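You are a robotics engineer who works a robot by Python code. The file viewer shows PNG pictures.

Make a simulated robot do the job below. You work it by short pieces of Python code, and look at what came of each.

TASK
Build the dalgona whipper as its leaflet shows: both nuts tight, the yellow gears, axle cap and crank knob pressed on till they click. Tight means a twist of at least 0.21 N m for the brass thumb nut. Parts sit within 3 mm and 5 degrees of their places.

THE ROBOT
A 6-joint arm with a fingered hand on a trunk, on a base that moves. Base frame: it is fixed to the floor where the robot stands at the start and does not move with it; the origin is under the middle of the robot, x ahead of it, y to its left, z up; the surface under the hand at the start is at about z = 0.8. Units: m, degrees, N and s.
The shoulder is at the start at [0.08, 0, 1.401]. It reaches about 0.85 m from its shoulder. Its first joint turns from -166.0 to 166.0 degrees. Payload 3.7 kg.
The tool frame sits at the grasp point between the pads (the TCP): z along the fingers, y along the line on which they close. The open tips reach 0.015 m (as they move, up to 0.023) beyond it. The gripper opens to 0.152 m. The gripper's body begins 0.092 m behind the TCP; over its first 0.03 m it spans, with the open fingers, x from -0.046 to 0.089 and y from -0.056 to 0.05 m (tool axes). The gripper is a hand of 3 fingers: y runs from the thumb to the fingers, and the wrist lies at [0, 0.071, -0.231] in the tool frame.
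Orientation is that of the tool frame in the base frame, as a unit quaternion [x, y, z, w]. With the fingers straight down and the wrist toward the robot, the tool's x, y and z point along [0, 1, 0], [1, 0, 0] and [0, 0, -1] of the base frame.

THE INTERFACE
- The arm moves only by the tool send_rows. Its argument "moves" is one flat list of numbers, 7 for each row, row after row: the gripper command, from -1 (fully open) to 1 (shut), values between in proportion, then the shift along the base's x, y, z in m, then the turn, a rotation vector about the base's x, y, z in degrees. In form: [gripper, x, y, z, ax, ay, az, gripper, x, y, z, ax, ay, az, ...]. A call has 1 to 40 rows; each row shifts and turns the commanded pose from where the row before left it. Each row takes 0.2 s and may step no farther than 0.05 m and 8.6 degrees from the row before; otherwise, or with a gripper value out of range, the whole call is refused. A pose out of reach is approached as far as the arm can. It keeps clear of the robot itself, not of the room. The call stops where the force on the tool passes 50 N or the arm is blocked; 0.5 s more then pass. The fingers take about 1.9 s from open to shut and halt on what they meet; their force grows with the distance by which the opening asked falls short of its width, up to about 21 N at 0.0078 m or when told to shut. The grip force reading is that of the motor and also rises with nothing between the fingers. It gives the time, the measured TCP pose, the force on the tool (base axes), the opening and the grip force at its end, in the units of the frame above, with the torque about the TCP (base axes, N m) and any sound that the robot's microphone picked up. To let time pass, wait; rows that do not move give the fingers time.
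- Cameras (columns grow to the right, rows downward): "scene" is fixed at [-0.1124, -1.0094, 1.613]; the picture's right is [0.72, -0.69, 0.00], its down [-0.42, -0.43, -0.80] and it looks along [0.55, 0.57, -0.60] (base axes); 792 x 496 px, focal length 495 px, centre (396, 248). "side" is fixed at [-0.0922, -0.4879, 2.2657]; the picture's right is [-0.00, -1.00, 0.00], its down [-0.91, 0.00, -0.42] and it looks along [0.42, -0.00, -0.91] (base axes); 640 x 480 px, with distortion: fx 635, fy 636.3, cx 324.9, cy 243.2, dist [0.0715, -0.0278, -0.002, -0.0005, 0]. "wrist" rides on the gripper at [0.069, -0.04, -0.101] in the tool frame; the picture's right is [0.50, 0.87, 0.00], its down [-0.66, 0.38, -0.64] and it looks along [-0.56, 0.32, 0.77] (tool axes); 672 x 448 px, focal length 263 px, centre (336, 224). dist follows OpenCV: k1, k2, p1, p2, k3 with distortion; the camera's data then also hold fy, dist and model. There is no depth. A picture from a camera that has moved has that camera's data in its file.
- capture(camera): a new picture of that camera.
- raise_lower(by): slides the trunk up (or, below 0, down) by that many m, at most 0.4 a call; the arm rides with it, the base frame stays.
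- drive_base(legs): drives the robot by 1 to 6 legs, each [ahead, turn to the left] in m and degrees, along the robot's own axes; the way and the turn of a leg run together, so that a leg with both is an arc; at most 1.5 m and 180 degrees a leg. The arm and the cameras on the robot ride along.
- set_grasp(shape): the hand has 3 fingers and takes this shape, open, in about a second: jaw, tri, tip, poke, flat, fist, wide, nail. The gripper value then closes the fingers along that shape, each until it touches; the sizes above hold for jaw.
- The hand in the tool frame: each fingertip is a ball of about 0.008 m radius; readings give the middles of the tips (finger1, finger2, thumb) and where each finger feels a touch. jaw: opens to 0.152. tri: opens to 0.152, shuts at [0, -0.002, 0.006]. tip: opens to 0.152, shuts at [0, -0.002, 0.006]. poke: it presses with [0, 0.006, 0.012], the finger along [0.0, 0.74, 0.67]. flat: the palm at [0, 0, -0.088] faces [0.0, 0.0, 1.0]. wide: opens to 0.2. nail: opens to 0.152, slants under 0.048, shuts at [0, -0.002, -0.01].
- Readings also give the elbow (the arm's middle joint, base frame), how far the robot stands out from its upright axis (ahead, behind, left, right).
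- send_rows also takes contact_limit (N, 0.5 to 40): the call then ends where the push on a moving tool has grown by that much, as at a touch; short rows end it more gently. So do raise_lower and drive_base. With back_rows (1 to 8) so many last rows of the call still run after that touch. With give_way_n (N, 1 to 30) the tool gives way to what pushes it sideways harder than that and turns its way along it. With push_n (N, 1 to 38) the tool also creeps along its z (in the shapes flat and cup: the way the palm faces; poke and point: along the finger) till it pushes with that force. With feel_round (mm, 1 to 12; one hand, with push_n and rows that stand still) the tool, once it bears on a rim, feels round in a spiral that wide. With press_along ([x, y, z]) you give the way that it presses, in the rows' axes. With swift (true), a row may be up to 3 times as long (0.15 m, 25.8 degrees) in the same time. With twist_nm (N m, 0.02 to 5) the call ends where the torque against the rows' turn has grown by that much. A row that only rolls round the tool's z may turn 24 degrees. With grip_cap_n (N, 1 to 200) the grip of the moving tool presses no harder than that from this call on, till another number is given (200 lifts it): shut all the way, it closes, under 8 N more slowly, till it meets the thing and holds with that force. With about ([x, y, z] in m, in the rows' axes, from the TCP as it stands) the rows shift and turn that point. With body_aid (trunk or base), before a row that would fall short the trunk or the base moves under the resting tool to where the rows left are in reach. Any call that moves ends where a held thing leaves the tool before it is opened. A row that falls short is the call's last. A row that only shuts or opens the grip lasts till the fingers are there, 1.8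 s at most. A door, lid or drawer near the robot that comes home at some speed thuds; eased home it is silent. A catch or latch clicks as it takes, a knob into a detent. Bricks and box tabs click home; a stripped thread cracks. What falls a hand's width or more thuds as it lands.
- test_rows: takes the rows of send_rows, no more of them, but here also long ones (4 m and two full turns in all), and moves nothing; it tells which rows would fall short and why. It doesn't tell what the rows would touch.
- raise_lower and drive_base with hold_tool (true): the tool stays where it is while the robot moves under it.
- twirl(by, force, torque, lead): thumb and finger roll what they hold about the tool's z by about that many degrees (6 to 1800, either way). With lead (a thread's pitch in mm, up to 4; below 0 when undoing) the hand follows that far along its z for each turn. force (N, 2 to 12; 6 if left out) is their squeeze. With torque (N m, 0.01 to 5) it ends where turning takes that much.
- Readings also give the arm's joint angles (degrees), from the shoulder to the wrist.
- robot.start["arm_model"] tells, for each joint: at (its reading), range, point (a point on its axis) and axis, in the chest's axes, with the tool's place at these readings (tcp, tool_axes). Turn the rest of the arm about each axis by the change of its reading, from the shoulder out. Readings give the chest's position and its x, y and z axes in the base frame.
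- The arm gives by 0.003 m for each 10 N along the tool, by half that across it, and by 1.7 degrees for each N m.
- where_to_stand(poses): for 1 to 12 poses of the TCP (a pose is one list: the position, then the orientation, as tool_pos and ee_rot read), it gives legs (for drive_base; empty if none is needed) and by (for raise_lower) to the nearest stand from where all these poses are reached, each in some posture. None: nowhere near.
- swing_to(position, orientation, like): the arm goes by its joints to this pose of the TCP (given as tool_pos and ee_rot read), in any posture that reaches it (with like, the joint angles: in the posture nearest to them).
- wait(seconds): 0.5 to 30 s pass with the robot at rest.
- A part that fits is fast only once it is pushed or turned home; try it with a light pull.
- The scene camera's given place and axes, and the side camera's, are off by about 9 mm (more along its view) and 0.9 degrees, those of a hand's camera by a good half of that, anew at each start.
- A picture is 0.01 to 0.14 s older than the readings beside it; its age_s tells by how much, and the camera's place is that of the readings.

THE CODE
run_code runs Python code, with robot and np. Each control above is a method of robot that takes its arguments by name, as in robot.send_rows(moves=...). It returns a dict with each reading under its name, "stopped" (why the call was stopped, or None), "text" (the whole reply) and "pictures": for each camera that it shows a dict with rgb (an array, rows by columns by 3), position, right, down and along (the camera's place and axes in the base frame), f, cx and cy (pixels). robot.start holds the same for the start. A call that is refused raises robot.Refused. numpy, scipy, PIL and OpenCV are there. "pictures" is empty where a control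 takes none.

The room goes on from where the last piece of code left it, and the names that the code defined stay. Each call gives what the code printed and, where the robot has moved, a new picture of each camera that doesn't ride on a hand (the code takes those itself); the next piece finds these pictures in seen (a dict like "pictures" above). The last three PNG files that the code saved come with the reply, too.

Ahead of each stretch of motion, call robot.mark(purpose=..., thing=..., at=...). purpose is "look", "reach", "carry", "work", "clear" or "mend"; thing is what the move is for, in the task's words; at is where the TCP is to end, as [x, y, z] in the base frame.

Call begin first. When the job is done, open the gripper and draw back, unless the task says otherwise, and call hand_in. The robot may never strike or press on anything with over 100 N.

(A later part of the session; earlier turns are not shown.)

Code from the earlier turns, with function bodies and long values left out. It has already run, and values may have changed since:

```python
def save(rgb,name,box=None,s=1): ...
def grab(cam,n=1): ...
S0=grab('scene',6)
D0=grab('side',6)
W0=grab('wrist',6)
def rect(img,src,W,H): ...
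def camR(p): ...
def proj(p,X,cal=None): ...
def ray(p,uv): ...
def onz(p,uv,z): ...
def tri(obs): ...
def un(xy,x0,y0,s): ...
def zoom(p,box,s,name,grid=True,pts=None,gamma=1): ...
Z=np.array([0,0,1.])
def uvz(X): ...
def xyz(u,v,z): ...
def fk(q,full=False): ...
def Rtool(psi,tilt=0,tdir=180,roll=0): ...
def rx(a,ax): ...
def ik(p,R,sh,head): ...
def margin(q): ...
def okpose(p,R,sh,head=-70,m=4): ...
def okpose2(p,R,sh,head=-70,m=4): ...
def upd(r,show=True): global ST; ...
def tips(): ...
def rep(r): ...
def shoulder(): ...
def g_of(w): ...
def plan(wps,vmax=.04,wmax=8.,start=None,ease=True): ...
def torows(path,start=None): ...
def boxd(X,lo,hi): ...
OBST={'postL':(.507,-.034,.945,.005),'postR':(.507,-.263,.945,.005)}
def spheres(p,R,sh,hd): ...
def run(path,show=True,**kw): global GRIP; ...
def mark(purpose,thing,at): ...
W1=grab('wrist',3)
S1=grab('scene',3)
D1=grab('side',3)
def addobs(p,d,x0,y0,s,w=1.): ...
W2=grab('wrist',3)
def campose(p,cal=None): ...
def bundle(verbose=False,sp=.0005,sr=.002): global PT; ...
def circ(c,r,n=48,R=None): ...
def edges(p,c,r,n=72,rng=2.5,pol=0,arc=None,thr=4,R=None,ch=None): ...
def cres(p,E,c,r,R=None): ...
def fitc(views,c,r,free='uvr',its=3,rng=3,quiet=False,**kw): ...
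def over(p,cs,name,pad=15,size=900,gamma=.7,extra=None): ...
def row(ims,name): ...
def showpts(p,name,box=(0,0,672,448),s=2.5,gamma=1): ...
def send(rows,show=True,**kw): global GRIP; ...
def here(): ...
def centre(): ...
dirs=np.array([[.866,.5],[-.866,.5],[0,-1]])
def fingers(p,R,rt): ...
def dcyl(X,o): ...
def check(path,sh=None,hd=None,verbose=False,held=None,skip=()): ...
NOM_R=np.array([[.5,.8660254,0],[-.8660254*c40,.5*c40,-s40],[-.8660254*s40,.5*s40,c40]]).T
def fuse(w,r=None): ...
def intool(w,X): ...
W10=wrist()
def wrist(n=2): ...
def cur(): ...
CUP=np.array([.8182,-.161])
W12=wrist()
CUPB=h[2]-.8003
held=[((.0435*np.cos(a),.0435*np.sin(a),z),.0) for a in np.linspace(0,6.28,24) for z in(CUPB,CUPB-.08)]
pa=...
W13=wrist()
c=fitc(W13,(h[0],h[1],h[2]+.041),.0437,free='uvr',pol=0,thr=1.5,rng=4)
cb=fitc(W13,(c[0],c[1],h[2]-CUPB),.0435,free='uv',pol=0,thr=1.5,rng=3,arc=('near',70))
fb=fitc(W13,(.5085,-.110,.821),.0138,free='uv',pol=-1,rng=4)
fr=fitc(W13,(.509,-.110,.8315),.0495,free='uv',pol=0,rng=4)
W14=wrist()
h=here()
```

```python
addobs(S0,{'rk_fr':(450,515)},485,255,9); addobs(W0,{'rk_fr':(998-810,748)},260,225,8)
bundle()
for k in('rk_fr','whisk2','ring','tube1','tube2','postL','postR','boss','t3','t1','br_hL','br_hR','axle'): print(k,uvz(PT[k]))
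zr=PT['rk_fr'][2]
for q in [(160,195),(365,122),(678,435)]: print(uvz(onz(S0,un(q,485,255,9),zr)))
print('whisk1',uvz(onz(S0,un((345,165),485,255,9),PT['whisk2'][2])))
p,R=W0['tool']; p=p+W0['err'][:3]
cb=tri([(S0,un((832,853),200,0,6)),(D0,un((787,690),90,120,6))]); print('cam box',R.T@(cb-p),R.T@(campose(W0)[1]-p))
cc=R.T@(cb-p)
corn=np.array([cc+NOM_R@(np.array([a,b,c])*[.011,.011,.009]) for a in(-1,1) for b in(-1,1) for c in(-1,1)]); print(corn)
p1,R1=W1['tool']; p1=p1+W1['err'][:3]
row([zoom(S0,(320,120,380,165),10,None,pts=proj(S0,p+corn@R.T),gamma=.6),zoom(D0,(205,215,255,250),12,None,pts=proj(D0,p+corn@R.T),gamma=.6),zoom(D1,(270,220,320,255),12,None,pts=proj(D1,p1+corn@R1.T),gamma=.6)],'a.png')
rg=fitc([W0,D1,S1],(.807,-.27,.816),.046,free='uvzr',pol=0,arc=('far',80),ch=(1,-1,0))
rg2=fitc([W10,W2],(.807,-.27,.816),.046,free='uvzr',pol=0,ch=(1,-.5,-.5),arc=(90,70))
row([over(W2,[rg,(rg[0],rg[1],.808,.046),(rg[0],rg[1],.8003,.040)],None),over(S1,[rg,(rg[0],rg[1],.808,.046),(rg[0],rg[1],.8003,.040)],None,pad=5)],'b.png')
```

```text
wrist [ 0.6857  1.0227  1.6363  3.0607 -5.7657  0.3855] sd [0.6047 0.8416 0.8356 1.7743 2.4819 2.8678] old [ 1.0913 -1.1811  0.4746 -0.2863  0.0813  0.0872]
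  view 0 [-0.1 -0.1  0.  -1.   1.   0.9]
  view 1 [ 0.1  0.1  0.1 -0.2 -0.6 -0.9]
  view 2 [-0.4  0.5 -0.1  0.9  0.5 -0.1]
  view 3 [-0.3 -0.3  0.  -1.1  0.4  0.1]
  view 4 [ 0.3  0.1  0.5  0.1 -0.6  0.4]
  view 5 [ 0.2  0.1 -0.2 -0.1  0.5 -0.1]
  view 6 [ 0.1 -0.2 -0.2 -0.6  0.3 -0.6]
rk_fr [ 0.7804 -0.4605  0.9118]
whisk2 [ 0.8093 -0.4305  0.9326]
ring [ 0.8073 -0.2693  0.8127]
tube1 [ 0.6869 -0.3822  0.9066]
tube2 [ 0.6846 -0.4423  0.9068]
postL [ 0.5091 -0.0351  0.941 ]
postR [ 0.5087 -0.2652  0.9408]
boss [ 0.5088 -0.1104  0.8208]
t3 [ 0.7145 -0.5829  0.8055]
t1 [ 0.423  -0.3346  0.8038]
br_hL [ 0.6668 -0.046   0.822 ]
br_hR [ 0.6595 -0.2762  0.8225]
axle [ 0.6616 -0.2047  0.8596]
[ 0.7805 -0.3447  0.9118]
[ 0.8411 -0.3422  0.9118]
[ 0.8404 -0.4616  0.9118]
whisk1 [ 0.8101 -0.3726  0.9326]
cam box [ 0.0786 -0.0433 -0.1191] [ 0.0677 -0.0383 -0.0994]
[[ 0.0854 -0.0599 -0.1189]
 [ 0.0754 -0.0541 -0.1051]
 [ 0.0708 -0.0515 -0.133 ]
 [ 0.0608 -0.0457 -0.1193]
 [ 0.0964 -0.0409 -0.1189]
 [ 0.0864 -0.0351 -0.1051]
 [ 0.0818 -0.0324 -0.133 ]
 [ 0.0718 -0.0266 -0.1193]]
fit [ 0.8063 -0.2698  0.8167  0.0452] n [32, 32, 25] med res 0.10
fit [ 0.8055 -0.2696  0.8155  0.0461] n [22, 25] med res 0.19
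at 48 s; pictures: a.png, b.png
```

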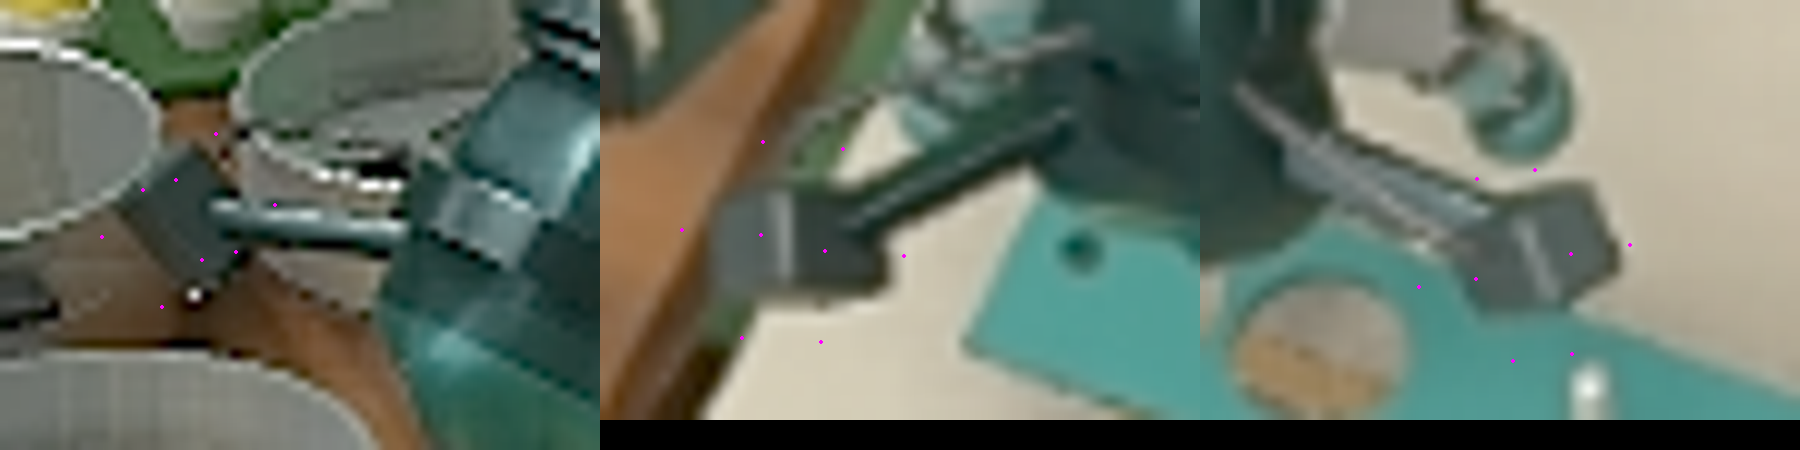

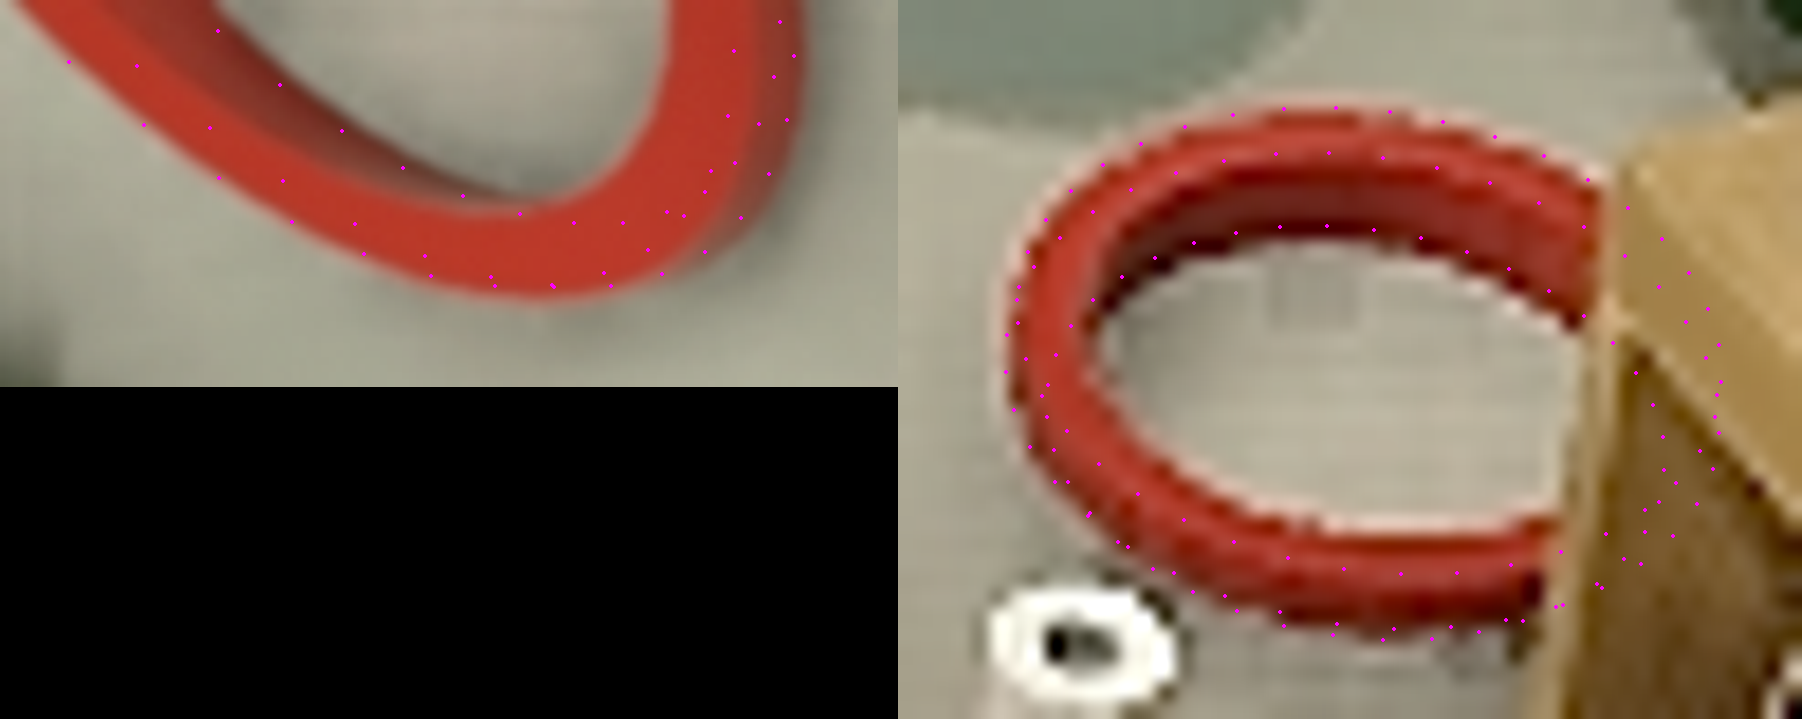

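```python
def spheres(p,R,sh,hd):
    r=ik(p,R,sh,hd)
    if not r: return None,None
    s,e,w=r; S=[]
    T=lambda a:p+R@np.array(a)
    S+=[(T([0,0,-.118]),.05),(T([.0786,-.0445,-.119]),.015),(T([.058,-.033,-.117]),.008)]
    for d in dirs: S.append((T([d[0]*.037,d[1]*.037,-.102]),.019))
    for a in np.linspace(0,1,4): S.append((T([0,0,-.146])*(1-a)+w*a,.034))
    S.append((w,.037))
    for a in np.linspace(0,1,7): S.append((w*(1-a)+e*a,.037+.012*a))
    for a in np.linspace(0,1,5): S.append((e*(1-a)+sh*a,.05))
    return s,S
OBST.update({'rack':((.78,-.462,.8),(.841,-.342,.912)),'disc1':(.81,-.3726,.918,.02),'disc2':(.8093,-.4305,.918,.02),'stub1':(.81,-.3726,.933,.004),'stub2':(.8093,-.4305,.933,.004),'cup':(.509,-.109,.903,.044)})
RING=np.array([.8058,-.2697])
sh,hd=shoulder()
for dz in (0,.02):
  for psi in(138,150):
    st=(xyz(.508,-.109,.862+dz),Rtool(187))
    pa=plan([((.508,-.109,.915),None,g_of(.11)),((.55,-.135,.935),Rtool(180)),((.64,-.19,.915),Rtool(160,6)),((.73,-.235,.878),Rtool(psi+5,8)),((.795,-.258,.842),Rtool(psi)),((*RING,.833),Rtool(psi)),((*RING,.818),Rtool(psi))],start=st,vmax=.035,wmax=6)
    pa=[(a,b,g_of(.11)) for a,b,c in pa]
    check(pa,sh+dz*Z,hd,dz==0 and psi==138)
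  for psi in (180,187,192): check([(xyz(.509,-.109,.935),Rtool(psi),0)],sh+dz*Z,hd)
```

```text
[ 0.508 -0.109  0.879] [ -85.    3.    0.  133.  -18.  -98. -161.] [ 0.17   0.117  0.009 11.164] cup
[ 0.508 -0.109  0.914] [ -85.    7.    0.  137.  -18. -107. -164.] [0.147 0.123 0.01  8.309] cup
[ 0.531 -0.123  0.931] [ -80.   12.    0.  136.  -19. -110. -165.] [0.124 0.112 0.013 5.134] cup
[ 0.559 -0.14   0.935] [ -76.   14.    0.  132.  -19. -109. -164.] [0.105 0.107 0.017 6.415] cup
[ 0.584 -0.156  0.931] [ -73.   15.    0.  129.  -20. -105. -162.] [ 0.089  0.105  0.014 10.016] cup
[ 0.609 -0.172  0.924] [ -70.   16.    0.  125.  -22. -101. -158.] [ 0.076  0.104  0.032 13.53 ] cup
[ 0.635 -0.187  0.916] [ -67.   17.    0.  120.  -24.  -97. -155.] [ 0.064  0.103  0.053 17.463] axle
[ 0.664 -0.203  0.907] [ -65.   19.    0.  113.  -25.  -93. -150.] [ 0.053  0.104  0.055 21.824] axle
[ 0.693 -0.218  0.895] [ -62.   22.    0.  106.  -27.  -89. -145.] [ 0.041  0.107  0.041 26.355] axle
[ 0.722 -0.232  0.882] [ -60.   25.    0.   97.  -29.  -84. -140.] [ 0.028  0.113  0.036 30.532] bridge
[ 0.752 -0.242  0.867] [ -59.   31.    0.   84.  -29.  -81. -136.] [ 0.003  0.105  0.024 33.856] bridge
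[ 0.781 -0.25   0.851] [ -57.   38.    0.   68.  -30.  -77. -132.] [ 0.009  0.089  0.021 38.409] bridge
[ 0.805 -0.269  0.835] [ -55.   45.    0.   51.  -30.  -69. -129.] [ 0.02   0.073  0.018 26.059] stub1
[ 0.806 -0.27   0.818] [ -55.   46.    0.   46.  -31.  -66. -127.] [ 0.034  0.056  0.006 21.43 ] disc1
rows 14 min shelf,table,obst,margin [0.003 0.056 0.006 5.134] {'postL': 0.017, 'rack': 0.01, 'disc1': 0.006, 'stub1': 0.009, 'cup': 0.009} max dq [ 5.  8.  0. 17.  2.  8.  6.] end q [ -55.   46.    0.   46.  -31.  -66. -127.]
rows 14 min shelf,table,obst,margin [ 0.008  0.056 -0.005  5.134] {'postL': 0.017, 'rack': 0.01, 'disc1': 0.004, 'stub1': -0.005, 'cup': 0.009} max dq [ 5.  7.  0. 16.  2.  8.  4.] end q [ -53.   43.    0.   52.  -24.  -62. -142.]
rows 1 min shelf,table,obst,margin [0.144 0.116 0.017 2.053] {'cup': 0.017} max dq  end q [ -86.   11.    0.  138.  -24. -113. -161.]
rows 1 min shelf,table,obst,margin [0.136 0.116 0.017 3.337] {'cup': 0.017} max dq  end q [ -84.   11.    0.  139.  -19. -112. -165.]
rows 1 min shelf,table,obst,margin [0.13  0.116 0.017 3.316] {'cup': 0.017} max dq  end q [ -83.   10.    0.  139.  -14. -111. -169.]
rows 14 min shelf,table,obst,margin [0.002 0.056 0.006 8.607] {'postL': 0.018, 'rack': 0.01, 'disc1': 0.006, 'stub1': 0.009, 'cup': 0.009} max dq [ 5.  8.  0. 17.  2.  8.  6.] end q [ -55.   47.    0.   40.  -32.  -61. -124.]
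rows 14 min shelf,table,obst,margin [ 0.006  0.056 -0.005  8.607] {'postL': 0.018, 'rack': 0.01, 'disc1': 0.004, 'stub1': -0.005, 'cup': 0.009} max dq [ 5.  7.  0. 16.  2.  7.  4.] end q [ -53.   44.    0.   46.  -25.  -58. -139.]
rows 1 min shelf,table,obst,margin [0.144 0.137 0.017 6.624] {'cup': 0.017} max dq  end q [ -86.    8.    0.  136.  -24. -108. -159.]
rows 1 min shelf,table,obst,margin [0.136 0.137 0.017 8.146] {'cup': 0.017} max dq  end q [ -84.    8.    0.  137.  -18. -107. -164.]
rows 1 min shelf,table,obst,margin [0.13  0.137 0.017 4.639] {'cup': 0.017} max dq  end q [ -83.    7.    0.  137.  -14. -106. -167.]
at 48 s; pictures: none, as the robot has not moved
```

```python
mark('clear','glass',(.508,-.109,.92))
send([(g_of(.11),(0,0,0))])
upd(robot.raise_lower(by=.022))
pa=plan([((.508,-.109,.915),None),((.55,-.135,.936),Rtool(180)),((.64,-.19,.915),Rtool(160,6)),((.73,-.235,.872),Rtool(143,8)),((.792,-.258,.84),Rtool(138)),((*RING,.834),Rtool(138))],vmax=.035,wmax=6)
check(pa)
mark('reach','red ring',(*RING,.818))
run(pa)
W15=wrist(); h=here()
rg=fitc(W15,(*RING,.816),.046,free='uvr',pol=-1,ch=(1,-.5,-.5),arc=('far',100),rng=4); print(intool(W15,rg))
over(W15,[rg,(rg[0],rg[1],.808,.046)],'a.png',size=1200,pad=60)
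```

```text
t 49.9 stop None | uvz [ 0.5062 -0.109   0.8617] psi -173.1 zaxis [-0.005 -0.004 -1.   ] F [ 0.1 -0.7  0.1] T [ 0.007 -0.019  0.   ] w 0.1075 gf 0.1 q [-85.0, 1.0, 0.0, 129.9, -17.7, -94.5, -159.0] ch 1.287
    mean force: [-0.15, 0.01, 0.16]
    fingertips: [[0.0533, 0.0309, 0.0064], [-0.0548, 0.031, 0.006], [-0.0005, -0.0634, 0.0066]]
    joints allow a turn about the tool's z of: [40.0, -10.0]
t 50.7 stop None | uvz [ 0.5051 -0.1074  0.8839] psi -173.1 zaxis [-0.005 -0.004 -1.   ] F [ 0.5 -0.3  0. ] T [0.034 0.023 0.   ] w 0.1075 gf 0.1 q [-85.2, 0.9, 0.0, 129.7, -17.8, -94.2, -158.8] ch 1.312
    fingertips: [[0.0533, 0.0309, 0.0064], [-0.0548, 0.031, 0.006], [-0.0005, -0.0634, 0.0066]]
rows 13 min shelf,table,obst,margin [0.009 0.072 0.007 8.947] {'postL': 0.02, 'rack': 0.02, 'bridge': 0.013, 'stub1': 0.016, 'cup': 0.007} max dq [ 5.  9.  0. 20.  2.  6.  5.] end q [ -55.   46.    0.   44.  -32.  -64. -126.]
t 53.6 stop None | uvz [ 0.807  -0.2689  0.8352] psi 138.0 zaxis [-0.001 -0.003 -1.   ] F [ 0.  -0.6  0. ] T [ 0.019  0.007 -0.02 ] w 0.1075 gf 0.1 q [-54.8, 46.6, 0.0, 43.2, -31.7, -63.9, -125.6] ch 1.310
    fingertips: [[0.0533, 0.0309, 0.0064], [-0.0548, 0.031, 0.006], [-0.0005, -0.0634, 0.0066]]
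    joints allow a turn about the tool's z of: [20.0, -30.0]
fit [ 0.8054 -0.2687  0.816   0.0457] n [40] med res 0.12
[0.0014 0.0013 0.0184]
at 54 s; pictures: scene, side, a.png
```

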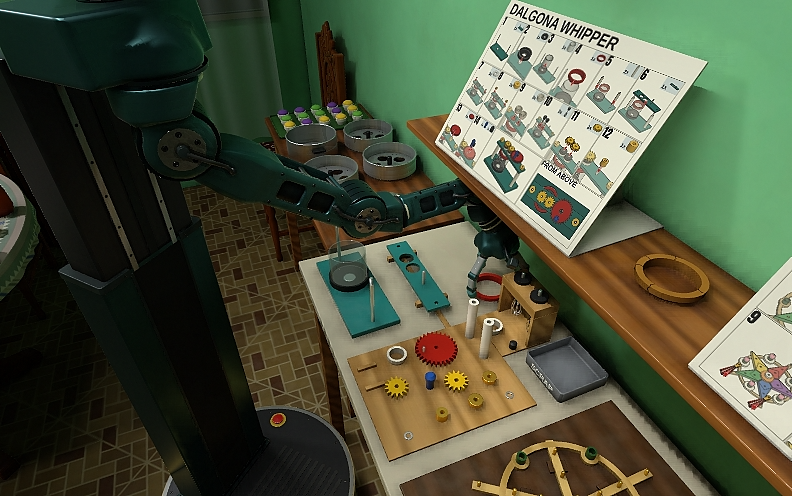

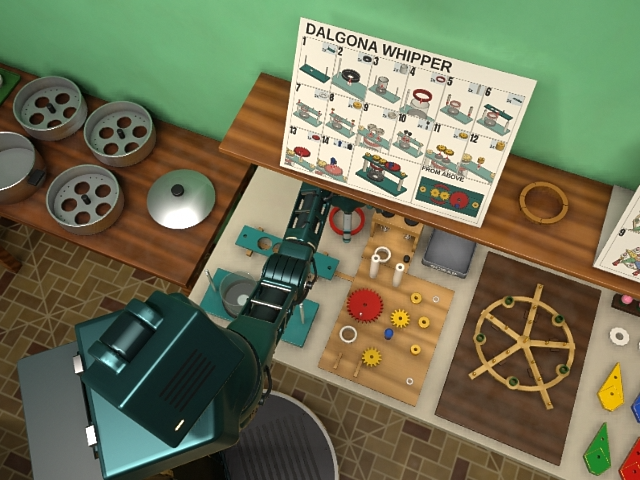

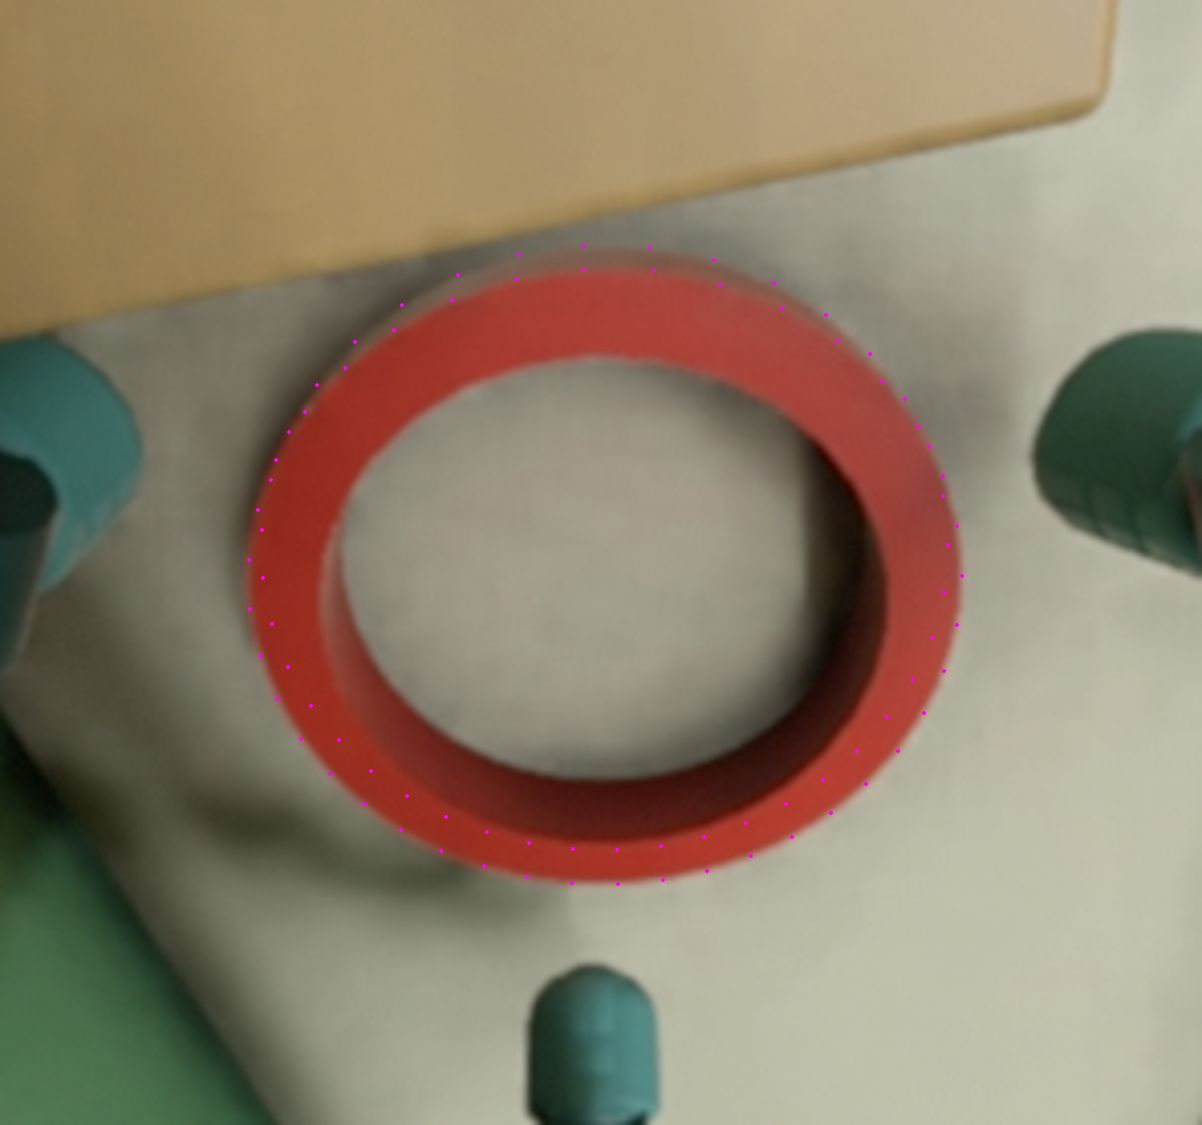

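```python
def down(tgt,step=.005,first=None,**kw):
    """go to tgt (uvz): lateral part in the first rows, then straight"""
    d=np.array(tgt)-here(); n=max(int(np.ceil(abs(d[2])/step)),1)
    k=1 if n<3 else 2
    rows=[(None,((d[0]/k if i<k else 0),(d[1]/k if i<k else 0),d[2]/n)) for i in range(n)]
    return send(rows,**kw)
r=down((rg[0],rg[1],.8185),contact_limit=3)
if not r['stopped']:
    send([(1,(0,0,0))],grip_cap_n=12); print(centre())
    W16=wrist(); h=here()
    rg=fitc(W16,(rg[0],rg[1],.816),.0457,free='uvr',pol=0,rng=4); RINGT=intool(W16,rg); print(h,RINGT)
    ri=fitc(W16,(rg[0],rg[1],.8003),.036,free='uvr',pol=0,arc=('far',60))
    over(W16,[rg,ri],'a.png',size=1000,pad=40)
```

```text
t 54.8 stop None | uvz [ 0.8061 -0.2706  0.8186] psi 138.0 zaxis [-0.001 -0.003 -1.   ] F [-0.2  0.3 -0.2] T [0.012 0.026 0.   ] w 0.1075 gf 0.1 q [-54.8, 47.0, 0.0, 38.6, -33.0, -60.2, -123.1] ch 1.310
    fingertips: [[0.0533, 0.0309, 0.0064], [-0.0548, 0.031, 0.006], [-0.0005, -0.0634, 0.0066]]
    joints allow a turn about the tool's z of: [10.0, -30.0]
t 56.6 stop None | uvz [ 0.8061 -0.2706  0.8186] psi 138.0 zaxis [-0.001 -0.003 -1.   ] F [-0.5  0.8 -0.9] T [ 0.014 -0.037  0.03 ] w 0.0852 gf 11.9 q [-54.8, 47.0, 0.0, 38.7, -33.0, -60.2, -123.1] ch 1.310
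    mean force: [-0.08, -0.16, -0.14]
    fingertips: [[0.0446, 0.0254, 0.0059], [-0.0439, 0.0246, 0.0066], [-0.0002, -0.0509, 0.0064]]
    touch: [[0.0404, 0.0221, 0.0056], [-0.0393, 0.0218, 0.0058], [0.0014, -0.0459, 0.0068]]
    joints allow a turn about the tool's z of: [10.0, -30.0]
(array([ 0.0006, -0.0001,  0.0063]), np.float64(0.050852311007630255))
fit [ 0.8059 -0.2703  0.816   0.0462] n [67] med res 0.21
[ 0.8061 -0.2702  0.8181] [0.0002 0.0001 0.0021]
fit [ 0.8059 -0.2698  0.8003  0.0373] n [23] med res 0.05
at 57 s; pictures: scene, side, a.png
```

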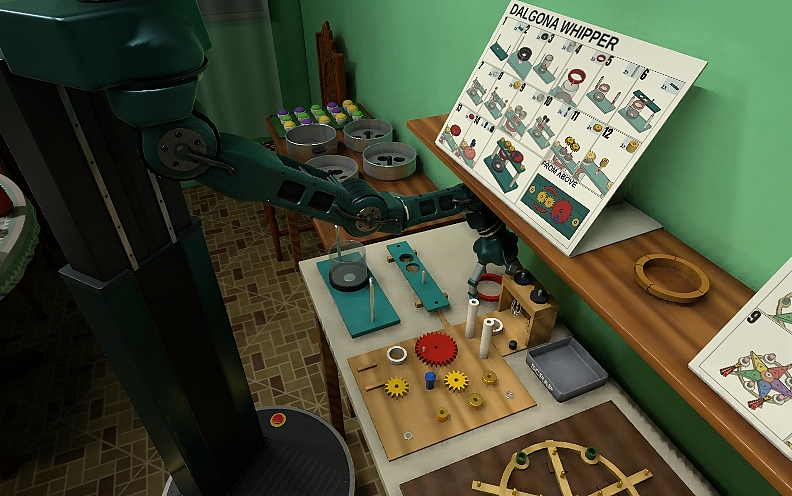

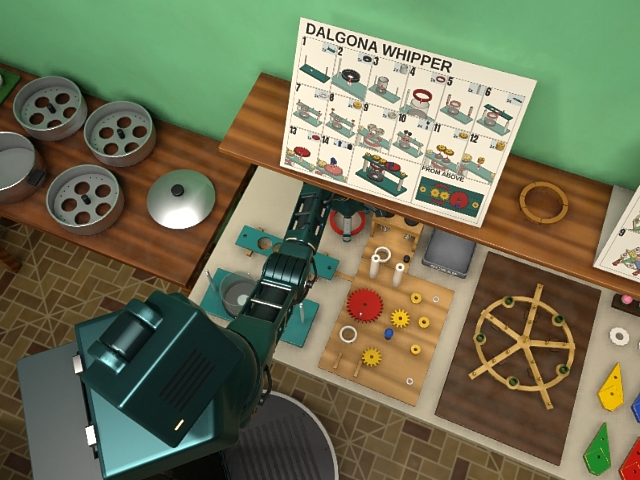

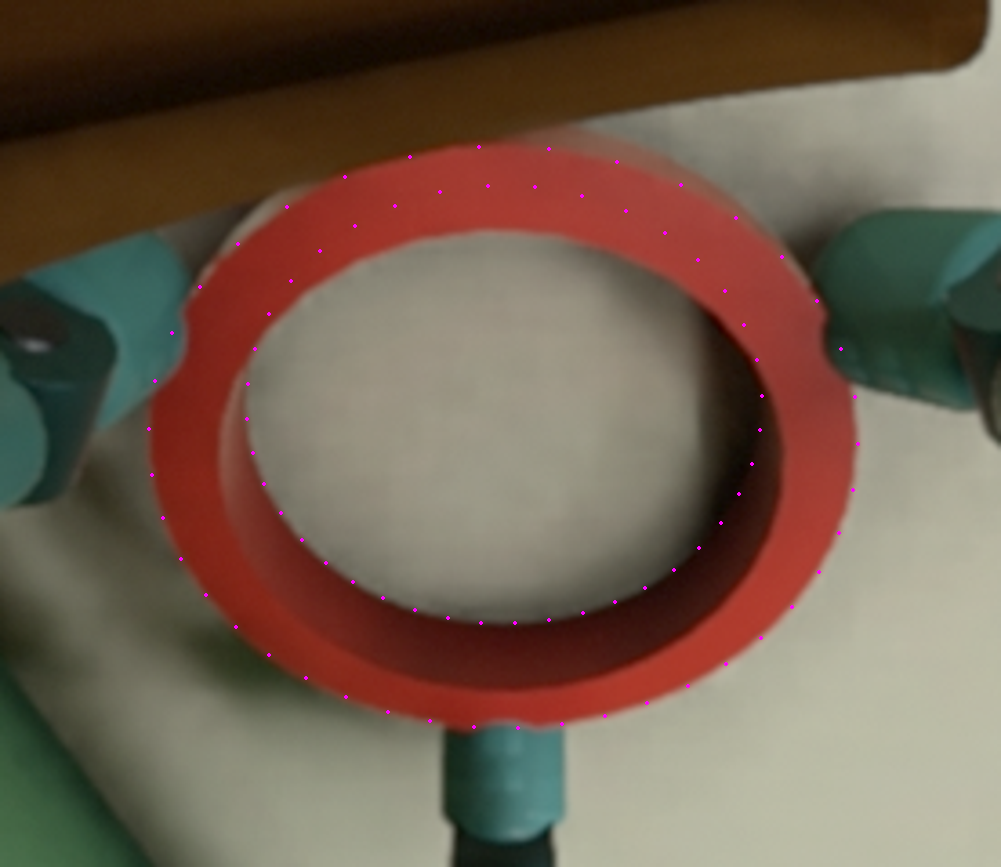

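```python
held=[((.046*np.cos(a),.046*np.sin(a),z),.0) for a in np.linspace(0,6.28,24) for z in(.018,)]
pa=plan([((.803,-.268,.832),None),((.785,-.256,.842),None),((.73,-.235,.873),Rtool(143,8)),((.645,-.19,.922),Rtool(160,6)),((.56,-.14,.94),Rtool(180)),((.509,-.109,.936),Rtool(186))],vmax=.035,wmax=6)
check(pa,held=held)
mark('carry','red ring',(.509,-.109,.912))
run(pa)
W17=wrist(); h=here()
rg=fitc(W17,(h[0],h[1],h[2]-.0021),.0462,free='uvr',pol=0,rng=4); print(h,intool(W17,rg))
fb=fitc(W17,(.5085,-.110,.821),.0138,free='uv',pol=-1,rng=4)
over(W17,[rg,fb,(.5085,-.109,.9026,.0437),(.5085,-.109,.9026,.0413)],'a.png',size=1300,pad=40)
```

```text
rows 13 min shelf,table,obst,margin [0.008 0.071 0.009 7.522] {'axle': 0.009, 'rack': 0.019, 'bridge': 0.018, 'stub1': 0.02, 'cup': 0.015} max dq [ 5.  8.  0. 17.  2.  8.  6.] end q [ -85.    7.    0.  136.  -19. -107. -163.]
t 59.7 stop None | uvz [ 0.5081 -0.11    0.935 ] psi -173.9 zaxis [ 0.003 -0.002 -1.   ] F [ 0.2  0.3 -0.7] T [-0.012 -0.026 -0.01 ] w 0.0852 gf 12.1 q [-84.9, 6.9, 0.0, 136.5, -18.9, -106.1, -162.7] ch 1.310
    fingertips: [[0.0441, 0.0246, 0.0055], [-0.0439, 0.0246, 0.0066], [-0.0002, -0.0509, 0.0064]]
    touch: [[0.0401, 0.022, 0.0061], [-0.0389, 0.0229, 0.0061], [0.0003, -0.0465, 0.0061]]
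    joints allow a turn about the tool's z of: [30.0, -10.0]
fit [ 0.5079 -0.1101  0.9334  0.0466] n [65] med res 0.27
[ 0.5083 -0.1102  0.9355] [-0.0002  0.0004  0.0021]
fit [ 0.5087 -0.1092  0.821   0.0138] n [39] med res 0.19
at 60 s; pictures: scene, side, a.png
```

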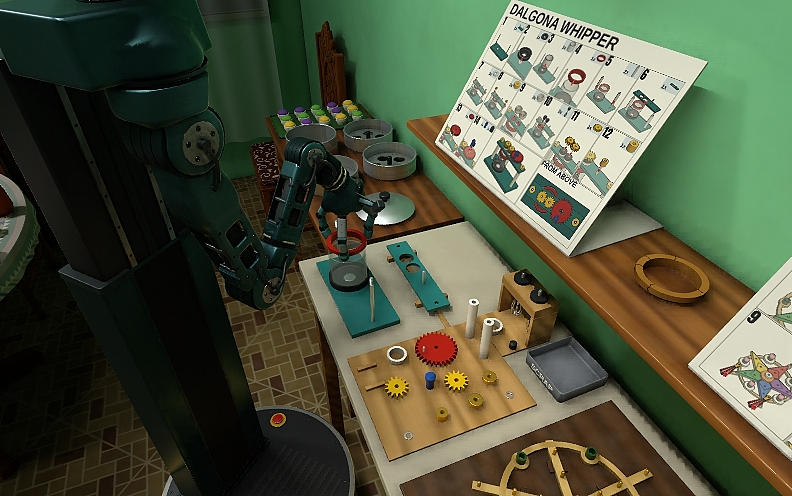

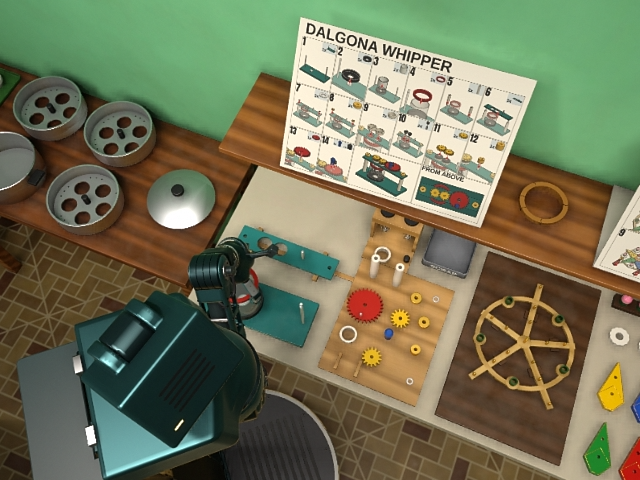

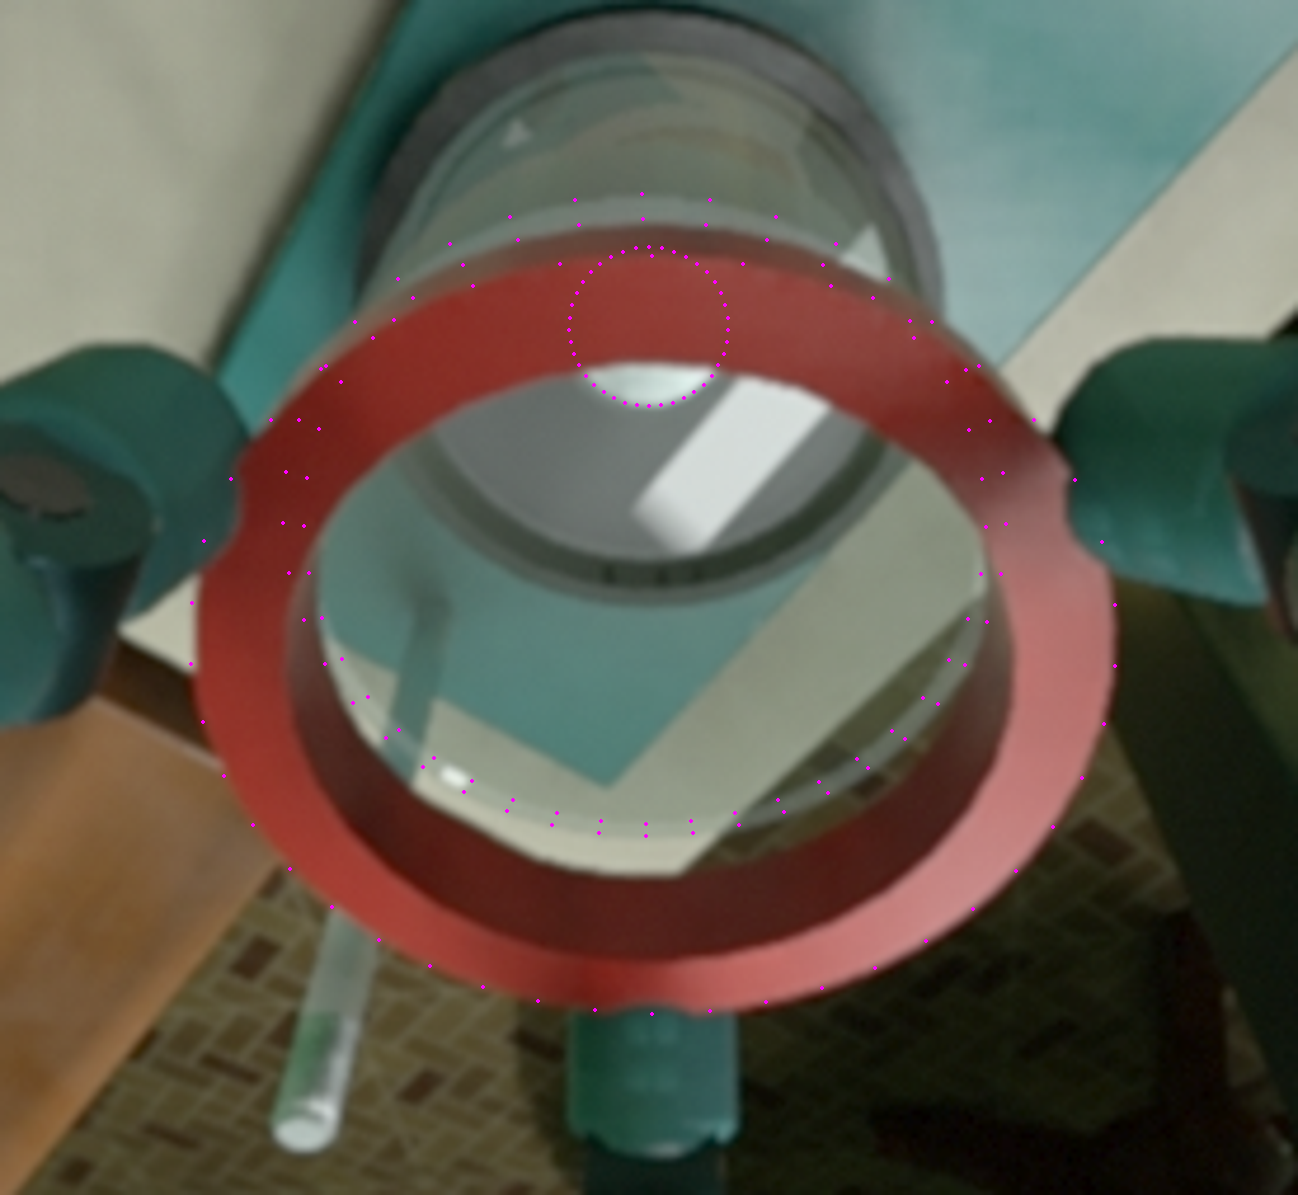

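```python
h=here()
r=down((h[0]+.0005,h[1]+.0012,.908),step=.0035,contact_limit=3)
W18=wrist(); print(here())
showpts(W18,'a.png',(200,60,480,360),3.5,gamma=.6)
S=grab('scene',3); zoom(S,(315,205,395,300),9,'b.png',gamma=.7)
```

```text
t 62.0 stop stopped in row 8: the force on the tool changed by as much as was asked; the commanded pose now lies on the row's line, as far along as the tool got | uvz [ 0.5087 -0.1067  0.9121] psi -173.9 zaxis [ 0.003 -0.002 -1.   ] F [0.  0.5 1.1] T [ 0.001 -0.032  0.02 ] w 0.0851 gf 12.2 q [-85.1, 4.2, 0.0, 133.4, -18.7, -100.6, -160.5] ch 1.310
    fingertips: [[0.0441, 0.0246, 0.0055], [-0.0439, 0.0246, 0.0066], [-0.0002, -0.0509, 0.0064]]
    touch: [[0.0401, 0.0215, 0.0061], [-0.0385, 0.0217, 0.006], [0.0006, -0.0454, 0.0055]]
    joints allow a turn about the tool's z of: [40.0, -10.0]
    stopped in row 8: the force on the tool changed by as much as was asked; the commanded pose now lies on the row's line, as far along as the tool got
[ 0.5089 -0.107   0.912 ]
at 62 s; pictures: scene, side, a.png, b.png
```

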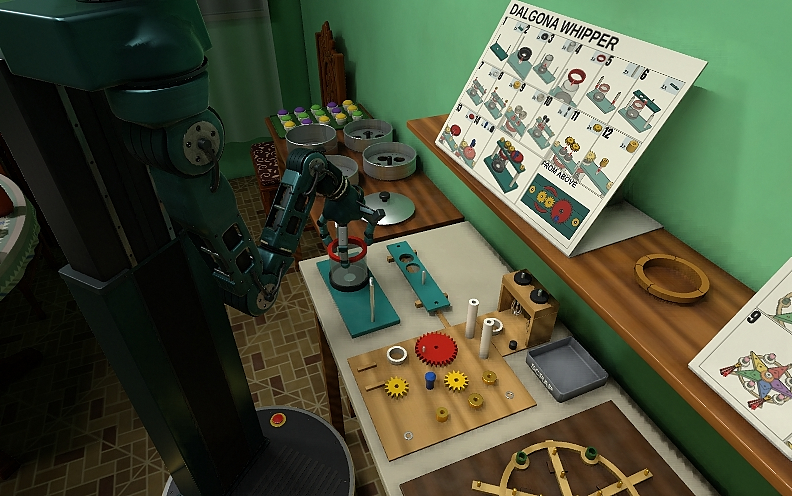

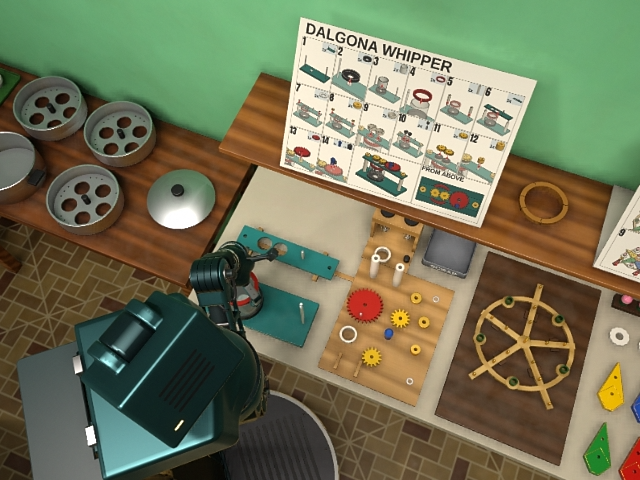

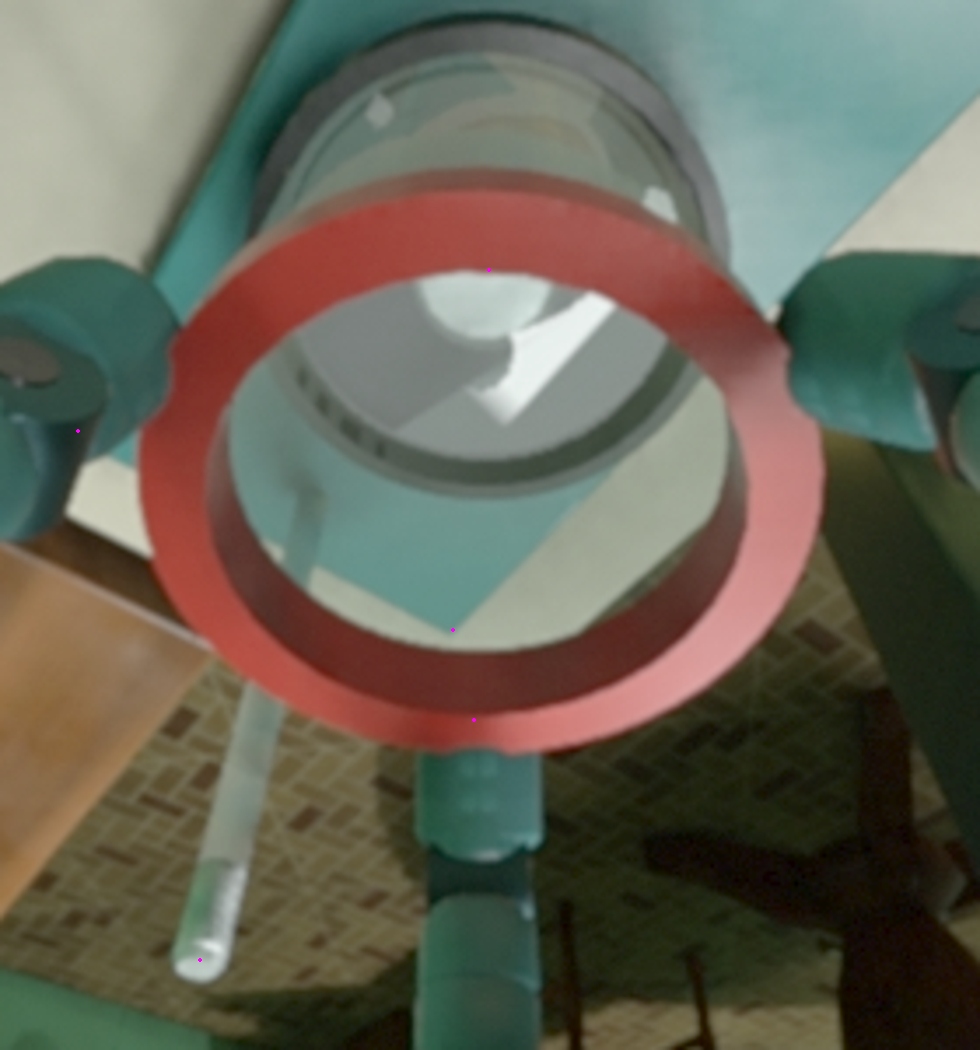

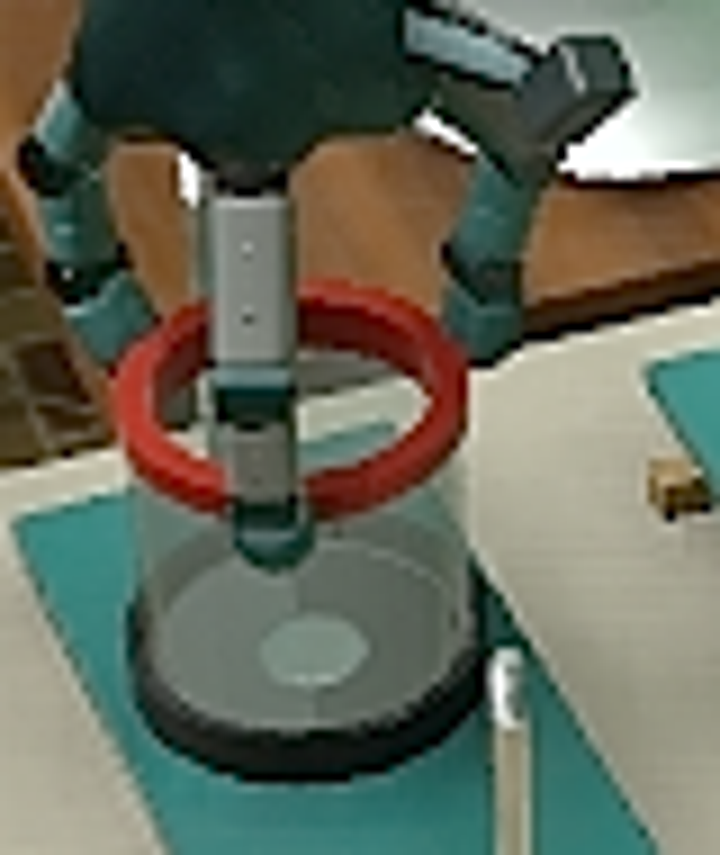

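```python
h=here()
rg=fitc(W18,(h[0],h[1],h[2]-.0021),.0462,free='uvr',pol=0,rng=4)
fb=fitc(W18,(.5085,-.110,.821),.0138,free='uv',pol=-1,rng=4,arc=('far',70))
fr=fitc(W18,(.509,-.109,.8315),.0495,free='uv',pol=0,rng=2,arc=('near',50))
for k in('tube1','tube2'):
    t=uvz(PT[k]); c=fitc([W0,S0,D0],t,.0115,free='uvzr',pol=-1,rng=2)
    c2=fitc([W0,S0,D0],c[:3],.0045,free='uvr',pol=1,rng=1.5)
t=uvz(PT['tube1'])
cs=[(*uvz(PT[k])[:2],z,.0115) for k in('tube1','tube2') for z in(.8055,.9066)]
row([over(p,cs,None,size=800) for p in (S0,W0)],'a.png')
sh,hd=shoulder()
for nm,p_ in[('tube1',(.687,-.382,.90)),('tube2',(.685,-.442,.90)),('pL hi',(.509,-.035,1.055)),('pL lo',(.509,-.035,.91)),('pR hi',(.509,-.265,1.055)),('pR lo',(.509,-.265,.91))]:
    s=''
    for psi in range(90,200,10):
        zs=[z for z in np.arange(1.2,1.481,.02) if okpose(xyz(*p_),Rtool(psi),np.r_[sh[:2],z],hd,3) is not None]
        s+=' %d:%s'%(psi,'%.2f-%.2f'%(min(zs),max(zs)) if zs else '-')
    print(nm,s)
```

```text
fit [ 0.5085 -0.1068  0.9099  0.0466] n [67] med res 0.20
fit [ 0.5084 -0.1087  0.821   0.0138] n [26] med res 0.10
fit [ 0.5091 -0.1091  0.8315  0.0495] n [15] med res 0.16
fit [ 0.6867 -0.3824  0.9067  0.0103] n [72, 72, 72] med res 0.11
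fit [ 0.6866 -0.3825  0.9067  0.0039] n [72, 72, 72] med res 0.11
fit [ 0.6849 -0.4424  0.9068  0.0102] n [72, 67, 72] med res 0.12
fit [ 0.6846 -0.4426  0.9068  0.0039] n [72, 72, 72] med res 0.10
tube1  90:1.28-1.48 100:1.26-1.48 110:1.28-1.48 120:1.28-1.48 130:1.30-1.48 140:1.30-1.48 150:1.30-1.48 160:- 170:- 180:1.30-1.48 190:1.30-1.48
tube2  90:1.26-1.48 100:1.26-1.48 110:1.28-1.48 120:1.28-1.48 130:1.28-1.48 140:1.28-1.48 150:1.40-1.48 160:- 170:1.32-1.48 180:1.28-1.48 190:1.28-1.48
pL hi  90:- 100:- 110:- 120:- 130:- 140:- 150:1.48-1.48 160:1.46-1.48 170:1.44-1.48 180:1.42-1.48 190:1.40-1.48
pL lo  90:- 100:- 110:1.48-1.48 120:1.44-1.48 130:1.42-1.48 140:1.38-1.48 150:1.34-1.48 160:1.32-1.48 170:1.28-1.48 180:1.28-1.48 190:1.26-1.48
pR hi  90:- 100:- 110:- 120:1.48-1.48 130:1.46-1.48 140:1.44-1.48 150:1.44-1.48 160:1.44-1.48 170:- 180:- 190:-
pR lo  90:1.44-1.48 100:1.42-1.48 110:1.38-1.48 120:1.34-1.48 130:1.32-1.48 140:1.30-1.48 150:1.28-1.48 160:1.30-1.48 170:1.38-1.48 180:- 190:1.38-1.48
at 62 s; pictures: a.png
```

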